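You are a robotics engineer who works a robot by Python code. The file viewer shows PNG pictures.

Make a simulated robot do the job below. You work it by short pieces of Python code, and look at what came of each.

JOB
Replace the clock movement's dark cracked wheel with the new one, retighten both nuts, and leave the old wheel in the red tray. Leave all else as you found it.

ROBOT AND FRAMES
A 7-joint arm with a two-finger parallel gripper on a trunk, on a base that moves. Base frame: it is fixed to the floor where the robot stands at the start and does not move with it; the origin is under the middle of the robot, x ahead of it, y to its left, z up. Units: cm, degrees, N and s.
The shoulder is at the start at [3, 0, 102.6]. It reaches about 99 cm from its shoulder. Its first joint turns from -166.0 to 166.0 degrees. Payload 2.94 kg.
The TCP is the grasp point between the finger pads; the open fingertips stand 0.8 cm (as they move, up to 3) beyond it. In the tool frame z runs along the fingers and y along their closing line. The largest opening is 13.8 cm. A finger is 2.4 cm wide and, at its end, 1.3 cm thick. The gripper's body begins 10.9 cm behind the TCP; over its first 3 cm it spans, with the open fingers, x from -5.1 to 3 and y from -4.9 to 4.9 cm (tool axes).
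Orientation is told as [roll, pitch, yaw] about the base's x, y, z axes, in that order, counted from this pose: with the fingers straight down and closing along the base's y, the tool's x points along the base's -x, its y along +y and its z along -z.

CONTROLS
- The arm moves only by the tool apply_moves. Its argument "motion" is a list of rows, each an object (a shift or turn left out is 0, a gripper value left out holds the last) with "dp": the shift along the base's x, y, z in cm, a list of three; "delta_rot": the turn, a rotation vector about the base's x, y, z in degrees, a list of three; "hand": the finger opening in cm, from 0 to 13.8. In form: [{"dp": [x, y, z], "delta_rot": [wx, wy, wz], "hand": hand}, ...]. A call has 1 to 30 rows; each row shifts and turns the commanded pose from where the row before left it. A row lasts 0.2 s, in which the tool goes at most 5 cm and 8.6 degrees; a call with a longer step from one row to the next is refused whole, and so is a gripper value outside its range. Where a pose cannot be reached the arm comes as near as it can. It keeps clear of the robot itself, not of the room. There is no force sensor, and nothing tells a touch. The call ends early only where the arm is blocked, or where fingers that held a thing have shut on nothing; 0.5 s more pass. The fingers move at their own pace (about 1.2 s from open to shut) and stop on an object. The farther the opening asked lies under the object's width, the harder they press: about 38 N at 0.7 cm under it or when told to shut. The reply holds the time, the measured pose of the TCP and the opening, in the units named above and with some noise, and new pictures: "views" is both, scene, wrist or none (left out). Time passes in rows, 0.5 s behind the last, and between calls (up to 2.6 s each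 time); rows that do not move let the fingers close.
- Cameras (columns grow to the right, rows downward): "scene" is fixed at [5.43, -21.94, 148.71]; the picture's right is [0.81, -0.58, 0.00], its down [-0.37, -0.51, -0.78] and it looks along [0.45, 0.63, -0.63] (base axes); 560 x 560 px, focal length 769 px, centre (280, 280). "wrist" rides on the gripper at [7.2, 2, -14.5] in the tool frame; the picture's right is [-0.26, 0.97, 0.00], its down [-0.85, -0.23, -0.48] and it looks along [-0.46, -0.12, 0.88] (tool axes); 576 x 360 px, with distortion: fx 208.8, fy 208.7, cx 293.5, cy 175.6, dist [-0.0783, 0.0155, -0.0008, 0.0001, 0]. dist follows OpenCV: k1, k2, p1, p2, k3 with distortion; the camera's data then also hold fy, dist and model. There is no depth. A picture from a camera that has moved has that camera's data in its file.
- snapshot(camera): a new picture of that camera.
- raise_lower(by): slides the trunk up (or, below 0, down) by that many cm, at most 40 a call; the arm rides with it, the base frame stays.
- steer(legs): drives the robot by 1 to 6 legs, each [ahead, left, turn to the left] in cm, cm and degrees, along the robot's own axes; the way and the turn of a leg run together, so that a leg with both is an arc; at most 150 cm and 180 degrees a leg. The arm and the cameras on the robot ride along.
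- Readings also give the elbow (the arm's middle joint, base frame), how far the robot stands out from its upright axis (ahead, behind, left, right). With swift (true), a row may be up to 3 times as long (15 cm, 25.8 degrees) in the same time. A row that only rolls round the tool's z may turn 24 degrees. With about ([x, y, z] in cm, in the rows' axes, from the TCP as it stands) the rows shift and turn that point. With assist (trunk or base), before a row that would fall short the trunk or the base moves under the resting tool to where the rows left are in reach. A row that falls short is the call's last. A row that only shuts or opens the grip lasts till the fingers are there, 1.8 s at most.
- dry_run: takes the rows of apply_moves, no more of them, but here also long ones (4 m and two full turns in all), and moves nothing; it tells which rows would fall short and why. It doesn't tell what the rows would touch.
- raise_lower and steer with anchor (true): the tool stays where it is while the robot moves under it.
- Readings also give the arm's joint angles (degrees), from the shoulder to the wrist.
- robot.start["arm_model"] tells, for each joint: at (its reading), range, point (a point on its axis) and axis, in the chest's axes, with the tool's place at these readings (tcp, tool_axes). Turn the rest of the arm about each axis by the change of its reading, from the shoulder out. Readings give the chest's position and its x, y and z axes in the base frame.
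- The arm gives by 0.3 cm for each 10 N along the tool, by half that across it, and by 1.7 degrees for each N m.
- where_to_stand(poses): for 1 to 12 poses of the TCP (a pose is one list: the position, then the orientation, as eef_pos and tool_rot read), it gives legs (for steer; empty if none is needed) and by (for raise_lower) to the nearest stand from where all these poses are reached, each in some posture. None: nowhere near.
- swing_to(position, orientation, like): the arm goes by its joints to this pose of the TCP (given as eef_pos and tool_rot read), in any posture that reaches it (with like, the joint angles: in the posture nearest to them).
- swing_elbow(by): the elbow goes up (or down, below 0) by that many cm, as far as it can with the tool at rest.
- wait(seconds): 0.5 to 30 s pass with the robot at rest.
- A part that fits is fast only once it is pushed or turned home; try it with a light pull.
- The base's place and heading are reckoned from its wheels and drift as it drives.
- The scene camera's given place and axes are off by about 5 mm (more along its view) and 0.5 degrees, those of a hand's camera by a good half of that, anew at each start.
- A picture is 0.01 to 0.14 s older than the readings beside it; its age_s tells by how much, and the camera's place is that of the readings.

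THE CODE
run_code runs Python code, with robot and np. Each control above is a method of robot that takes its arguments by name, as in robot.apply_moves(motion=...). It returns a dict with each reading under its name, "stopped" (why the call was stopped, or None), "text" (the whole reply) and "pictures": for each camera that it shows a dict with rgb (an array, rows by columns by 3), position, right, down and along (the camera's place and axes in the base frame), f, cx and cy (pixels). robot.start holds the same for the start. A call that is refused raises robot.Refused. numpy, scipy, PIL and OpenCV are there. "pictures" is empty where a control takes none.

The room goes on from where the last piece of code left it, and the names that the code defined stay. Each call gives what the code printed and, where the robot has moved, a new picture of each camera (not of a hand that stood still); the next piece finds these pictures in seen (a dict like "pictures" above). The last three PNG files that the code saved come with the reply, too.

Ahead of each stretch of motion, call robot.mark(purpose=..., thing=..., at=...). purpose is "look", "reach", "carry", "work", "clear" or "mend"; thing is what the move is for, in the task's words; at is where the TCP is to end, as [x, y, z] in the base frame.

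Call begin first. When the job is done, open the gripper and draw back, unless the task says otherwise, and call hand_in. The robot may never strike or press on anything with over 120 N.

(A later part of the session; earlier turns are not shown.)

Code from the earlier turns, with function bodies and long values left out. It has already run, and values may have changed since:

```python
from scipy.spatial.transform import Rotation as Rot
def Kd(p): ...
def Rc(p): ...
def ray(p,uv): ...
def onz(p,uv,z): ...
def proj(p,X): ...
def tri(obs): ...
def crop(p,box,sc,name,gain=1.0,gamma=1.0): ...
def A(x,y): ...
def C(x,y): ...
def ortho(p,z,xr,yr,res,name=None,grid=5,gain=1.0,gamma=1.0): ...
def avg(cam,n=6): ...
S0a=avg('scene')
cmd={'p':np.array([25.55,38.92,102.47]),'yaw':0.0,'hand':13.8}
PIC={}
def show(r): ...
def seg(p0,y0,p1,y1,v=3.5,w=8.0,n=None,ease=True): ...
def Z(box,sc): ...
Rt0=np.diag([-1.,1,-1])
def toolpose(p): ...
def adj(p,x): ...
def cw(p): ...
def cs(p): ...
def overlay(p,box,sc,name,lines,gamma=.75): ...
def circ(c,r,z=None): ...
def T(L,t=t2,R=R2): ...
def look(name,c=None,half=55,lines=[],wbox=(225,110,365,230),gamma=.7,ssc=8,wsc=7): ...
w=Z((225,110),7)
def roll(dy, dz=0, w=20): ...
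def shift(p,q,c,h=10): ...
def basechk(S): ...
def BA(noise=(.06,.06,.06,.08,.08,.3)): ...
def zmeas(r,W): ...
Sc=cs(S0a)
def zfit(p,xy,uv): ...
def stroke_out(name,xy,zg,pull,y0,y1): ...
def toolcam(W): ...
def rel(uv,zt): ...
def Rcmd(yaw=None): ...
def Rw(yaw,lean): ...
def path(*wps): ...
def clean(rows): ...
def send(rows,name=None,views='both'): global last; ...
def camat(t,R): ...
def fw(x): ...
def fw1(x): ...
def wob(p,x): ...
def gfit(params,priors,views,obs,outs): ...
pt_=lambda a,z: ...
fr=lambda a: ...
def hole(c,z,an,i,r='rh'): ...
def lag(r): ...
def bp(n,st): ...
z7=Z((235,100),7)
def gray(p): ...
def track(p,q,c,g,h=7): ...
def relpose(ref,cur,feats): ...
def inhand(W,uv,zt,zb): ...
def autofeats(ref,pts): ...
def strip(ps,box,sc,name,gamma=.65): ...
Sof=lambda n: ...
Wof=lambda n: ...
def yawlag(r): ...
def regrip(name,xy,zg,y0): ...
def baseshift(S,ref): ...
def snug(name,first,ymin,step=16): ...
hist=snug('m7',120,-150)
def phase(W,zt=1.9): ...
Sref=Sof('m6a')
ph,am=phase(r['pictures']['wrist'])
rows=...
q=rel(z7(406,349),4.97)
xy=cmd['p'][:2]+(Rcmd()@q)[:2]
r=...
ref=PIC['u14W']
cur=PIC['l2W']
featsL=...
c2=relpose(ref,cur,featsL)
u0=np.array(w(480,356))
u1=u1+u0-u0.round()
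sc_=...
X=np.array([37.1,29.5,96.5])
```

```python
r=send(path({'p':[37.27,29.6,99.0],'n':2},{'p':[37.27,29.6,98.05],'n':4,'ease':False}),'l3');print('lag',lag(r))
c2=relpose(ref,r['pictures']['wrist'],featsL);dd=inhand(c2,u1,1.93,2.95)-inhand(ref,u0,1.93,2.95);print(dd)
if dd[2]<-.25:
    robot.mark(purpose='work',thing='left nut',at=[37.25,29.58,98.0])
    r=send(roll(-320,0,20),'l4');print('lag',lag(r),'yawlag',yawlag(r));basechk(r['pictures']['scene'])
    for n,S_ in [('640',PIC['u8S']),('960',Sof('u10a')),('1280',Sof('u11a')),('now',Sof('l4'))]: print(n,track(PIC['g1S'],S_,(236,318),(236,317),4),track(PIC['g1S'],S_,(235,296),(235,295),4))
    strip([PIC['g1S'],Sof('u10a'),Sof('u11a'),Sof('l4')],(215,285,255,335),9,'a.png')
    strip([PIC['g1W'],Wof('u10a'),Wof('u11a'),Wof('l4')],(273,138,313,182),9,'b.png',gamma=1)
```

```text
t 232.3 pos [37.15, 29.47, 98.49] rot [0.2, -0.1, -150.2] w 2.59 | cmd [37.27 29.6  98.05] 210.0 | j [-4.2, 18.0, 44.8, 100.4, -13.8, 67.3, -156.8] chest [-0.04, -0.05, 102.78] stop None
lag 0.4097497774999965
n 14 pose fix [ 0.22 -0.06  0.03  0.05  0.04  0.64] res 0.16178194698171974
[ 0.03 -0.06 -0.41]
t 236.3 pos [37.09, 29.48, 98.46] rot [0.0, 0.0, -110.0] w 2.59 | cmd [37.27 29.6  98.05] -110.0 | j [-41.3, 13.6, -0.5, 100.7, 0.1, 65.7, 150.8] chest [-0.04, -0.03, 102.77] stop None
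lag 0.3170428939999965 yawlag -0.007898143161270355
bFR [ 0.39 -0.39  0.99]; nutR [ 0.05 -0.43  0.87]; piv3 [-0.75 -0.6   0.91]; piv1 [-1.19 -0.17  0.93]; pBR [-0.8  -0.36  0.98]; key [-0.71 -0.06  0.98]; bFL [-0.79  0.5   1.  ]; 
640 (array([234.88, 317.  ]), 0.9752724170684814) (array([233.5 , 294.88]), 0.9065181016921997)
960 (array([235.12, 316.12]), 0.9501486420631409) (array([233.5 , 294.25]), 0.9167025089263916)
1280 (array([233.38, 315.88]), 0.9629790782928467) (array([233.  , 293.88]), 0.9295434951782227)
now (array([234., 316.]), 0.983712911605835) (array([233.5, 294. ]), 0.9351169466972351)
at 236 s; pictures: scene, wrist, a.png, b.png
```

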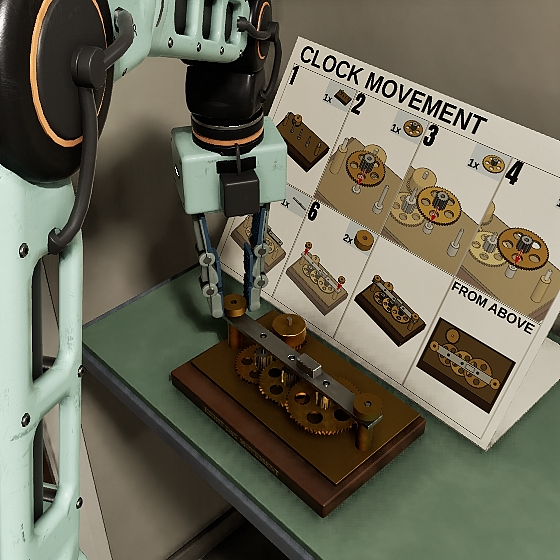

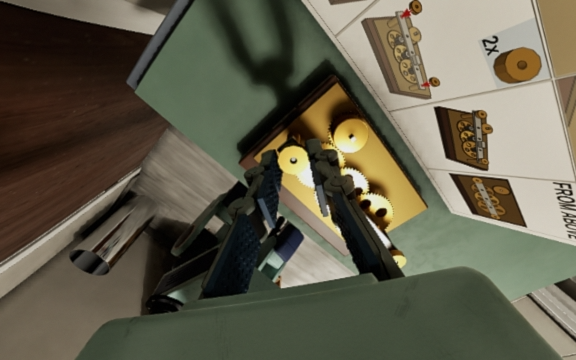

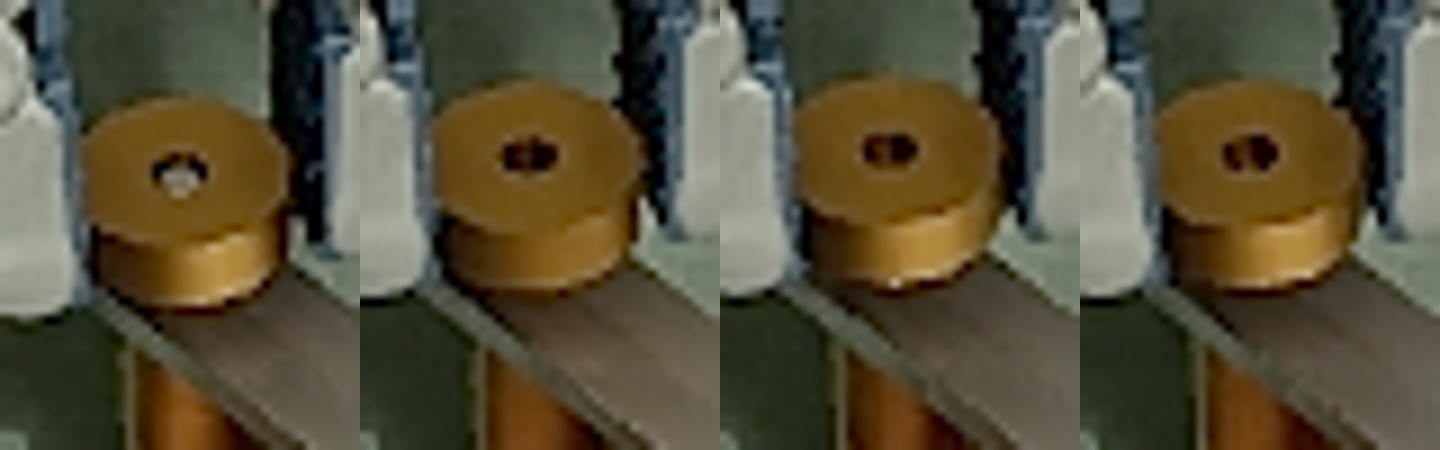

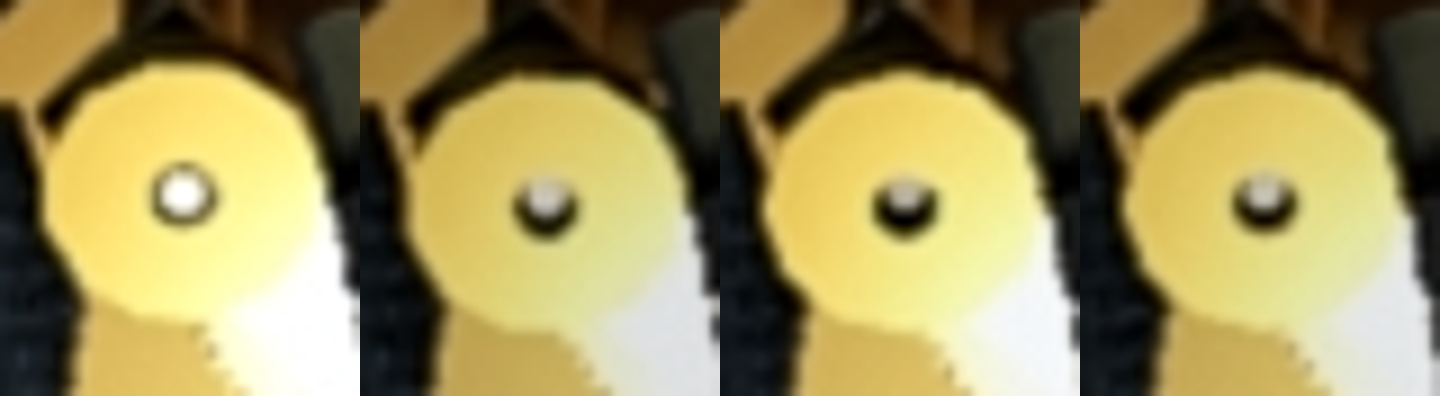

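```python
rem=1150
for i in range(3):
    regrip('l5%da'%i,(37.27,29.57),97.85+rem/3600,210)
    r=send(roll(-320,-.12,22),'l5%db'%i);rem-=320
    u,sc_=track(PIC['g1S'],r['pictures']['scene'],(236,318),(236,317),4)
    print('  lag %.2f yawlag %.2f'%(lag(r),yawlag(r)),u,sc_,'base',baseshift(r['pictures']['scene'],Sof('l4')))
    if abs(yawlag(r))>.7 or u[1]>317.6: break
strip([PIC['g1S'],r['pictures']['scene']],(215,285,255,335),9,'a.png')
```

```text
t 241.5 pos [37.13, 29.47, 98.47] rot [-0.1, -0.1, -150.3] w 2.68 | cmd [37.27 29.57 98.17] 210.0 | j [-4.6, 17.8, 43.8, 100.5, -13.1, 67.1, -157.4] chest [-0.02, -0.02, 102.77] stop None
t 245.1 pos [37.14, 29.5, 98.29] rot [-0.1, 0.2, -110.0] w 2.68 | cmd [37.27 29.57 98.05] -110.0 | j [-41.4, 13.7, -0.8, 100.7, 0.5, 65.6, 150.5] chest [-0.03, -0.03, 102.78] stop None
  lag 0.23 yawlag -0.03 [234.62 316.75] 0.9699897170066833 base 0.2214416746997113
t 249.6 pos [37.02, 29.52, 98.3] rot [0.1, -0.2, -150.1] w 2.68 | cmd [37.27 29.57 98.08] 210.0 | j [-4.8, 18.0, 43.9, 100.6, -13.5, 67.1, -157.2] chest [-0.02, -0.03, 102.77] stop None
t 253.2 pos [37.09, 29.54, 98.05] rot [0.0, 0.2, -110.1] w 2.68 | cmd [37.27 29.57 97.96] -110.0 | j [-41.5, 13.6, -0.8, 101.1, 0.3, 65.1, 150.7] chest [-0.03, -0.02, 102.77] stop None
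  lag 0.09 yawlag -0.11 [235.12 317.12] 0.9716375470161438 base 0.19920929250520822
t 258.2 pos [37.13, 29.46, 98.29] rot [-0.1, -0.1, -150.1] w 2.58 | cmd [37.27 29.57 97.99] 210.0 | j [-4.6, 17.9, 44.0, 100.8, -13.3, 66.7, -157.4] chest [-0.02, -0.03, 102.77] stop None
t 262.0 pos [37.07, 29.62, 98.11] rot [-0.2, 0.0, -110.3] w 2.58 | cmd [37.27 29.57 97.87] -110.0 | j [-41.7, 13.8, -1.1, 100.8, 0.4, 65.4, 150.8] chest [-0.02, -0.03, 102.77] stop None
  lag 0.21 yawlag -0.34 [234.88 317.88] 0.9799221158027649 base 0.2875602662241825
at 262 s; pictures: scene, wrist, a.png
```

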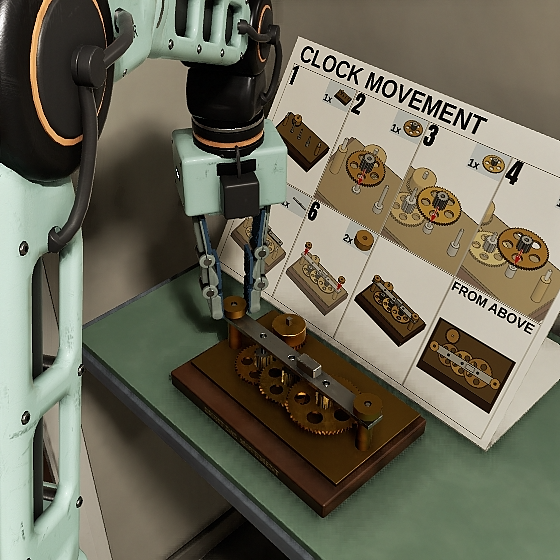

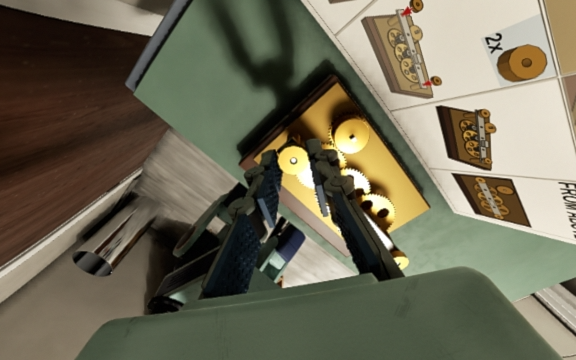

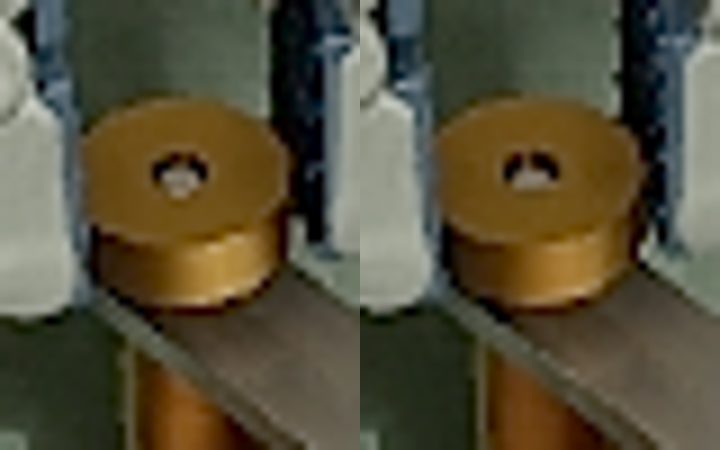

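```python
regrip('l6a',(37.27,29.57),97.85,160)
hist=snug('l7',140,-122)
for h_ in [PIC['g1W']]+[h_['pictures']['wrist'] for h_ in hist]:
    ph,am=phase(h_);yw=Rot.from_matrix(toolpose(h_)[1]@Rt0).as_euler('xyz',degrees=True)[2];print('%.1f in hand %.1f amp %.3f world %.1f'%(yw,ph,am,(yw-ph)%30))
strip([h_['pictures']['wrist'] for h_ in hist[-4:]],(273,138,313,182),9,'b.png',gamma=.7)
```

```text
t 266.1 pos [37.31, 29.38, 98.06] rot [0.0, 0.1, 160.0] w 2.58 | cmd [37.27 29.57 97.85] 160.0 | j [-11.2, 16.3, 35.5, 101.0, -10.4, 65.9, -110.3] chest [-0.02, -0.03, 102.77] stop None
t 268.3 pos [37.02, 29.37, 98.04] rot [0.0, 0.4, 19.7] w 2.58 | cmd [37.27 29.57 97.79] 20.0 | j [-27.9, 14.4, 15.2, 100.9, -4.0, 65.6, 24.6] chest [0.06, 0.03, 102.64] stop None
   yaw 20 yawlag -0.29 w 2.58 base 0.16
t 269.0 pos [37.01, 29.4, 98.04] rot [-0.1, 0.1, 3.9] w 2.58 | cmd [37.27 29.57 97.79] 4.0 | j [-29.7, 14.2, 13.2, 101.0, -3.4, 65.4, 40.1] chest [0.07, 0.03, 102.64] stop None
   yaw 4 yawlag -0.18 w 2.58 base 0.19
t 269.8 pos [37.04, 29.59, 98.12] rot [-0.2, 0.1, -11.9] w 2.58 | cmd [37.27 29.57 97.79] -12.0 | j [-31.5, 14.2, 11.1, 100.9, -3.0, 65.4, 55.5] chest [0.07, 0.03, 102.64] stop None
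   yaw -12 yawlag 0.11 w 2.58 base 0.12
t 270.8 pos [37.1, 29.5, 98.07] rot [-0.1, 0.0, -27.7] w 2.65 | cmd [37.27 29.57 97.79] -28.0 | j [-33.1, 14.0, 9.2, 101.0, -2.4, 65.3, 70.6] chest [0.08, 0.05, 102.64] stop None
   yaw -28 yawlag 0.32 w 2.65 base 0.10
-110.0 in hand 3.3 amp 0.017 world 6.7
19.7 in hand 10.1 amp 0.015 world 9.6
3.7 in hand 15.3 amp 0.020 world 18.4
-11.9 in hand 16.8 amp 0.004 world 1.4
-27.7 in hand 11.1 amp 0.013 world 21.2
at 271 s; pictures: scene, wrist, b.png
```

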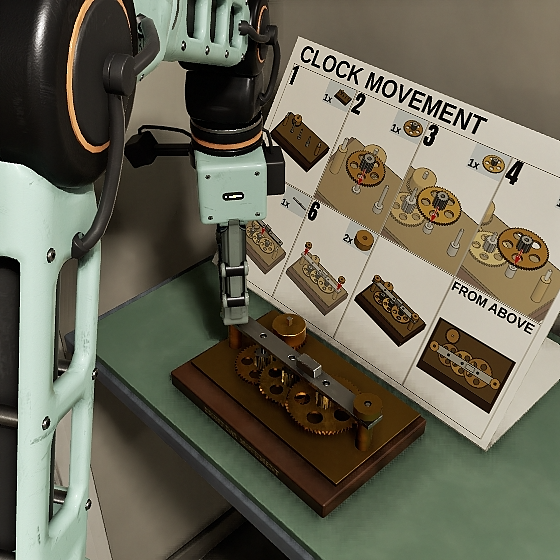

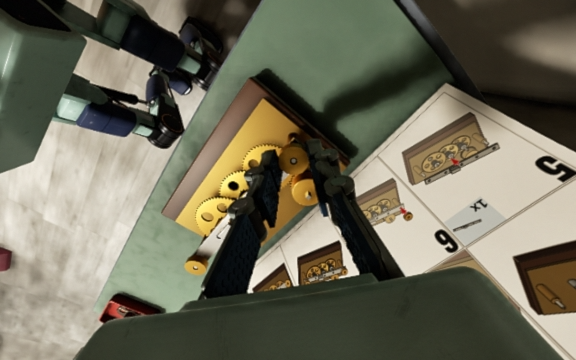

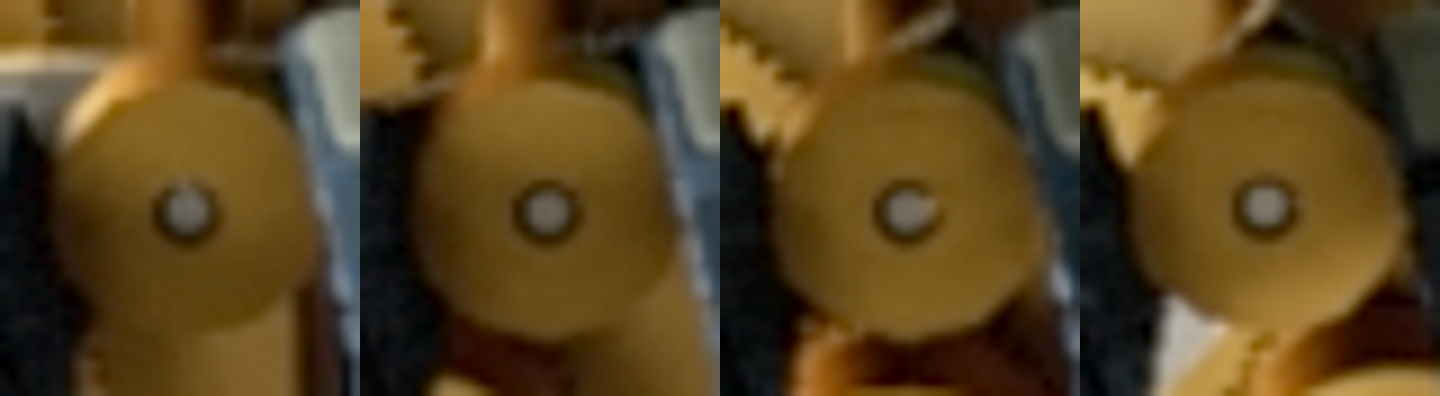

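```python
r=send([{'delta_rot':[0,0,-6]}]*2,'l8')
ph,am=phase(r['pictures']['wrist']);print('yawlag',yawlag(r),'in hand %.1f amp %.3f world %.1f'%(ph,am,(r['tool_rot'][2]-ph)%30),'base',baseshift(r['pictures']['scene'],Sof('l4')))
strip([hist[-2]['pictures']['wrist'],hist[-1]['pictures']['wrist'],r['pictures']['wrist']],(273,138,313,182),9,'b.png',gamma=.7)
```

```text
t 271.5 pos [37.17, 29.56, 97.97] rot [-0.1, 0.0, -39.6] w 2.67 | cmd [37.27 29.57 97.79] -40.0 | j [-34.2, 14.0, 7.6, 100.9, -1.9, 65.3, 81.9] chest [0.09, 0.04, 102.64] stop None
yawlag 0.3883405140907712 in hand 5.0 amp 0.012 world 15.4 base 0.29280650573679323
at 271 s; pictures: scene, wrist, b.png
```

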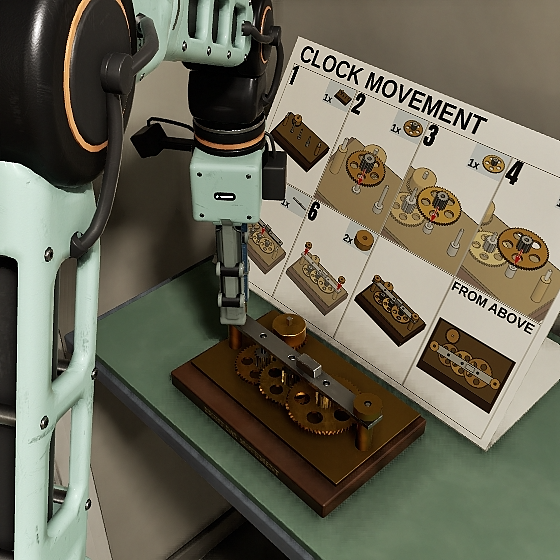

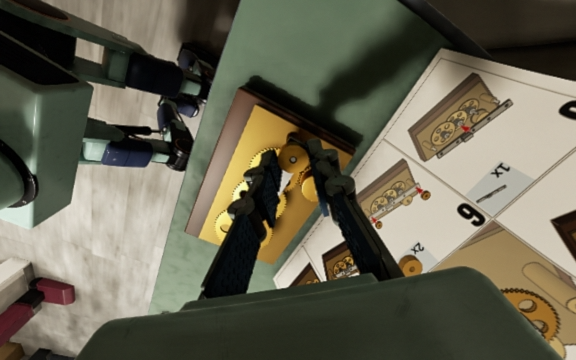

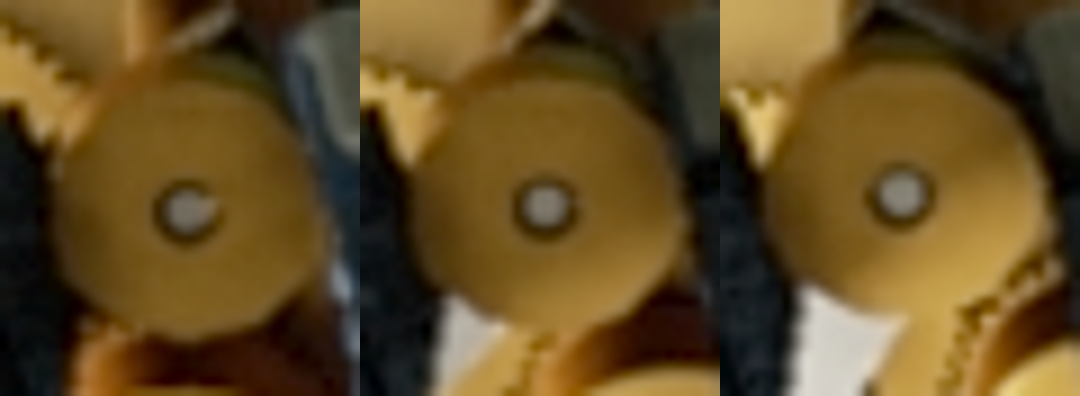

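```python
out=[r]
for i in range(2):
    r=send([{'delta_rot':[0,0,-7]}]*2,'l9%d'%i);out.append(r)
    ph,am=phase(r['pictures']['wrist']);bs=baseshift(r['pictures']['scene'],Sof('l4'));print('   yawlag',yawlag(r),'in hand %.1f amp %.3f world %.1f'%(ph,am,(r['tool_rot'][2]-ph)%30),'base',bs)
    if bs>1: break
strip([h_['pictures']['wrist'] for h_ in out],(273,138,313,182),9,'b.png',gamma=.7)
```

```text
t 272.2 pos [37.02, 29.38, 98.09] rot [-0.1, 0.0, -54.2] w 2.64 | cmd [37.27 29.57 97.79] -54.0 | j [-35.8, 13.9, 5.8, 101.0, -1.4, 65.2, 96.3] chest [0.09, 0.04, 102.64] stop None
   yawlag -0.21892189814741414 in hand 20.5 amp 0.024 world 15.3 base 0.27950903030711527
t 272.9 pos [37.03, 29.37, 98.08] rot [-0.2, 0.1, -67.4] w 2.67 | cmd [37.27 29.57 97.79] -68.0 | j [-37.2, 13.9, 4.1, 101.0, -0.9, 65.2, 109.1] chest [0.08, 0.03, 102.64] stop None
   yawlag 0.5271641775686078 in hand 8.0 amp 0.015 world 14.6 base 0.2956589478710453
at 273 s; pictures: scene, wrist, b.png
```

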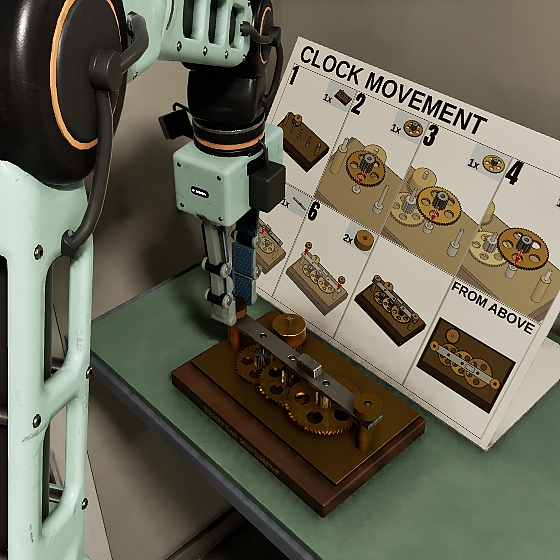

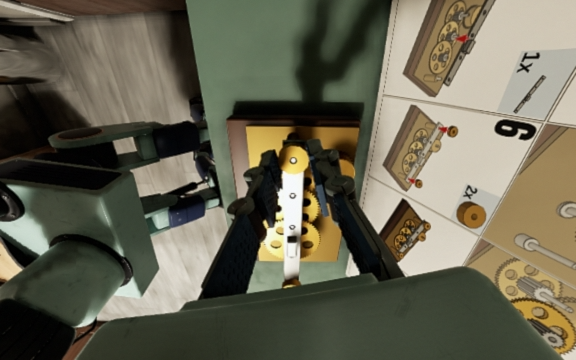

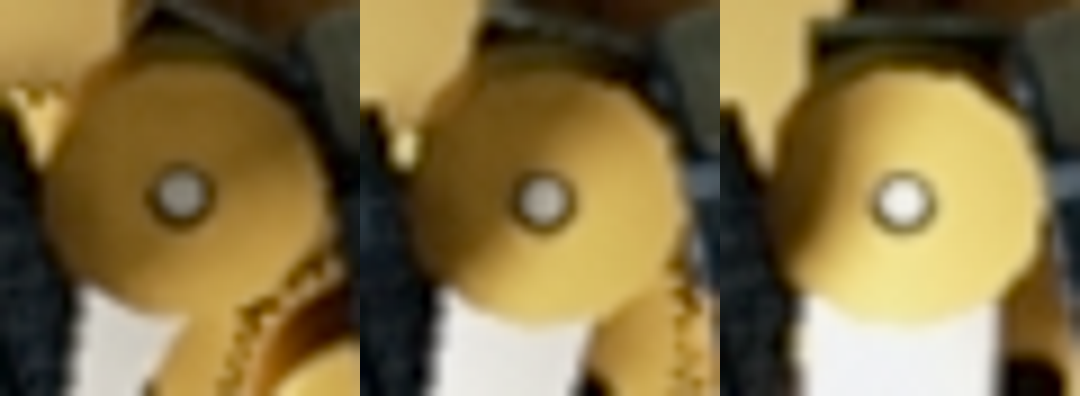

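```python
robot.mark(purpose='clear',thing='left nut',at=[31,30,108])
r=send(path({'hand':4.8},{'p':[37.27,29.57,101.3],'n':2},{'p':[31,30,108],'hand':9,'n':4}),'end')
Se=avg('scene',3);We=avg('wrist',3)
strip([S0a,Se],(210,285,400,460),4,'a.png')
crop(We,(0,0,576,360),2.2,'b.png',gamma=.8)
crop(Wof('m52b'),(456,150,576,255),6,'c.png',gamma=.8)
basechk(Se)
for n,c_ in [('nutL top',(235,296)),('nutL bottom',(236,318)),('pillarL foot',(235,347)),('nutR bottom',(366,418)),('pillarR foot',(363,449)),('bridge R',(368,427)),('bridge L',(223,315)),('sheet',(487,448))]:
    u,sc_=track(S0a,Se,c_,c_,4);print(n,u-c_,round(sc_,2))
```

```text
t 275.5 pos [30.89, 29.98, 108.37] rot [0.0, 0.0, -68.2] w 8.93 | cmd [ 31.  30. 108.] -68.0 | j [-30.9, 4.2, 17.2, 96.1, -1.2, 79.9, 116.4] chest [-0.0, 0.13, 102.6] stop None
bFR [ 0.36 -0.47  0.99]; nutR [-0.05 -0.57  0.93]; piv3 [-0.56 -0.69  0.88]; piv1 [-1.06 -0.17  0.95]; pBR [-0.77 -0.39  0.99]; key [-0.62 -0.17  0.98]; bFL [-0.58  0.34  0.99]; 
nutL top [-1.75  0.  ] 0.96
nutL bottom [-0.5  0. ] 0.98
pillarL foot [-0.75  0.  ] 0.99
nutR bottom [-0.25 -0.75] 0.96
pillarR foot [-0.25 -0.88] 0.96
bridge R [-0.75 -0.75] 0.86
bridge L [-0.62  0.38] 0.89
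sheet [0. 0.] 0.97
at 275 s; pictures: scene, wrist, a.png, b.png, c.png
```

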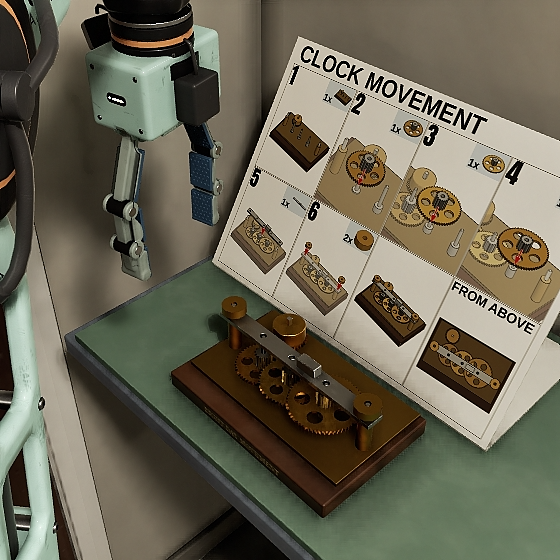

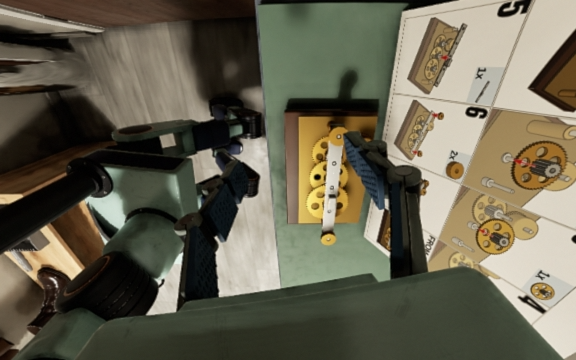

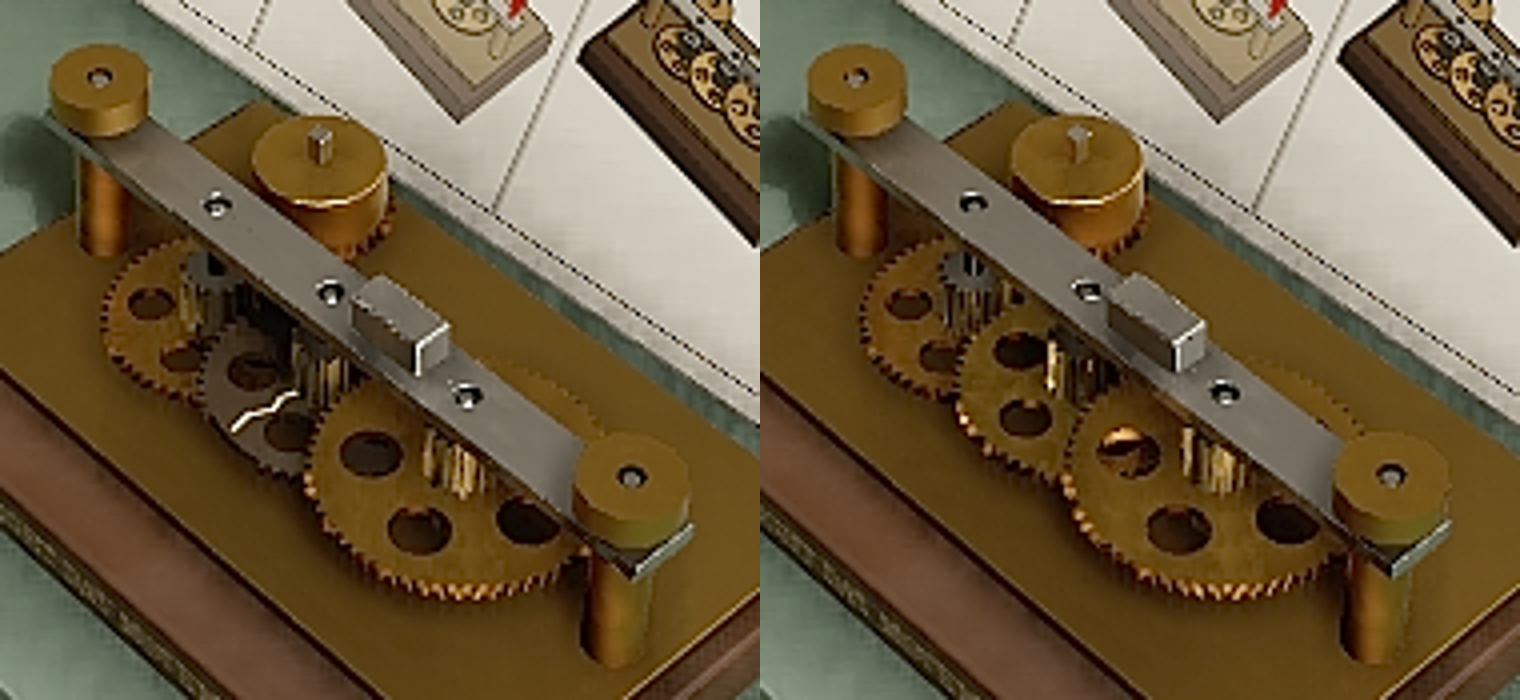

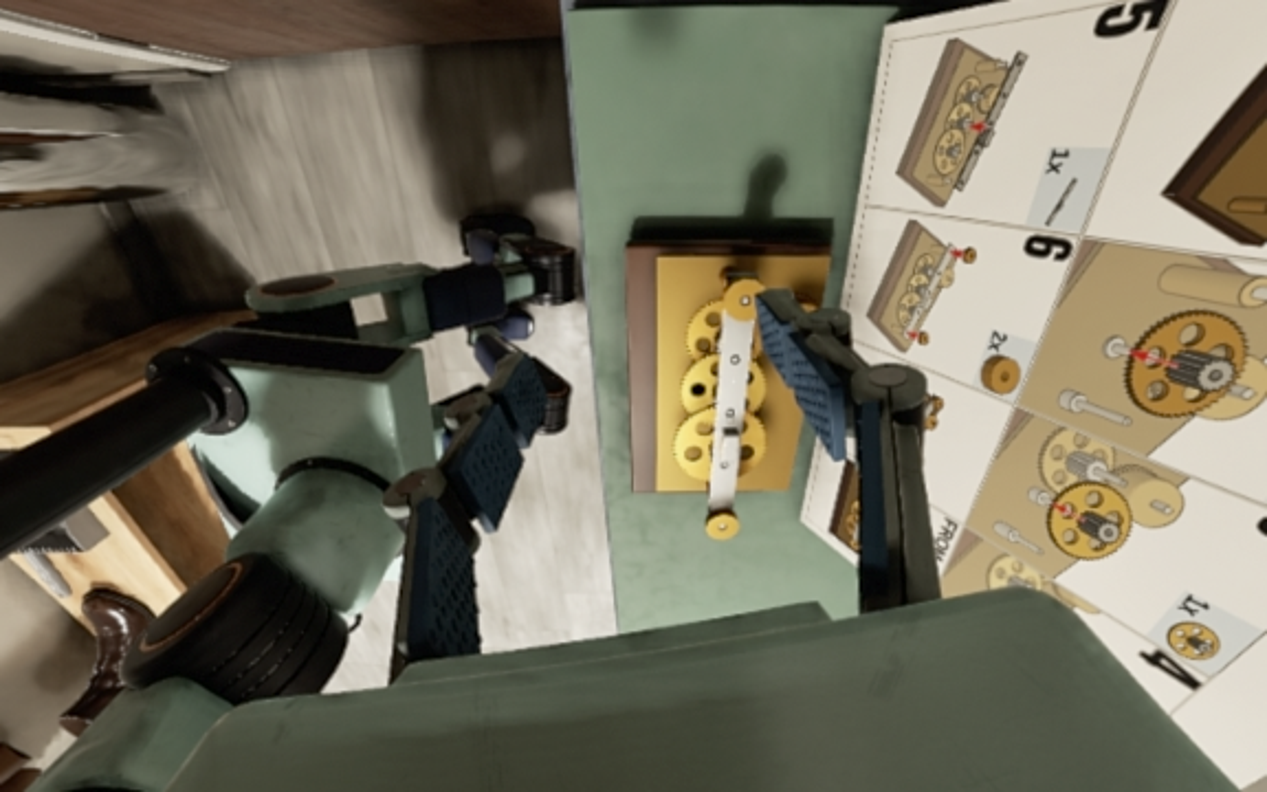

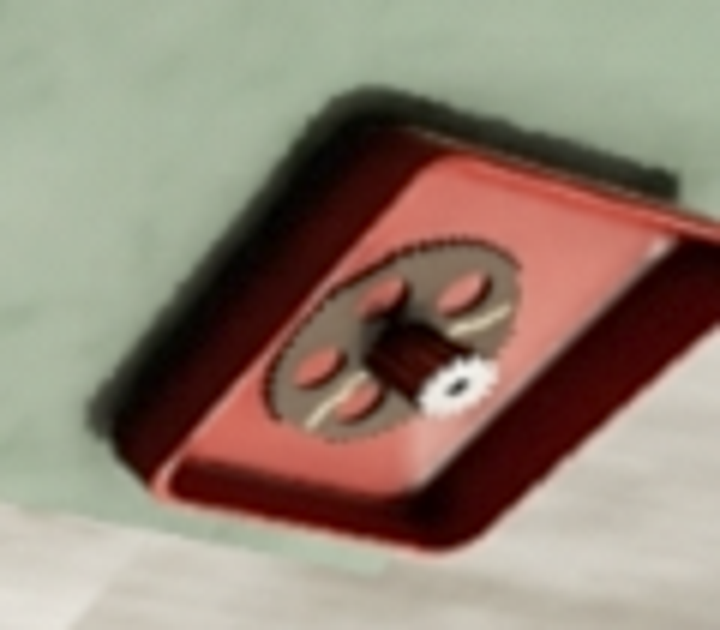

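Request:
hand_in()

```text
Handed in.
```

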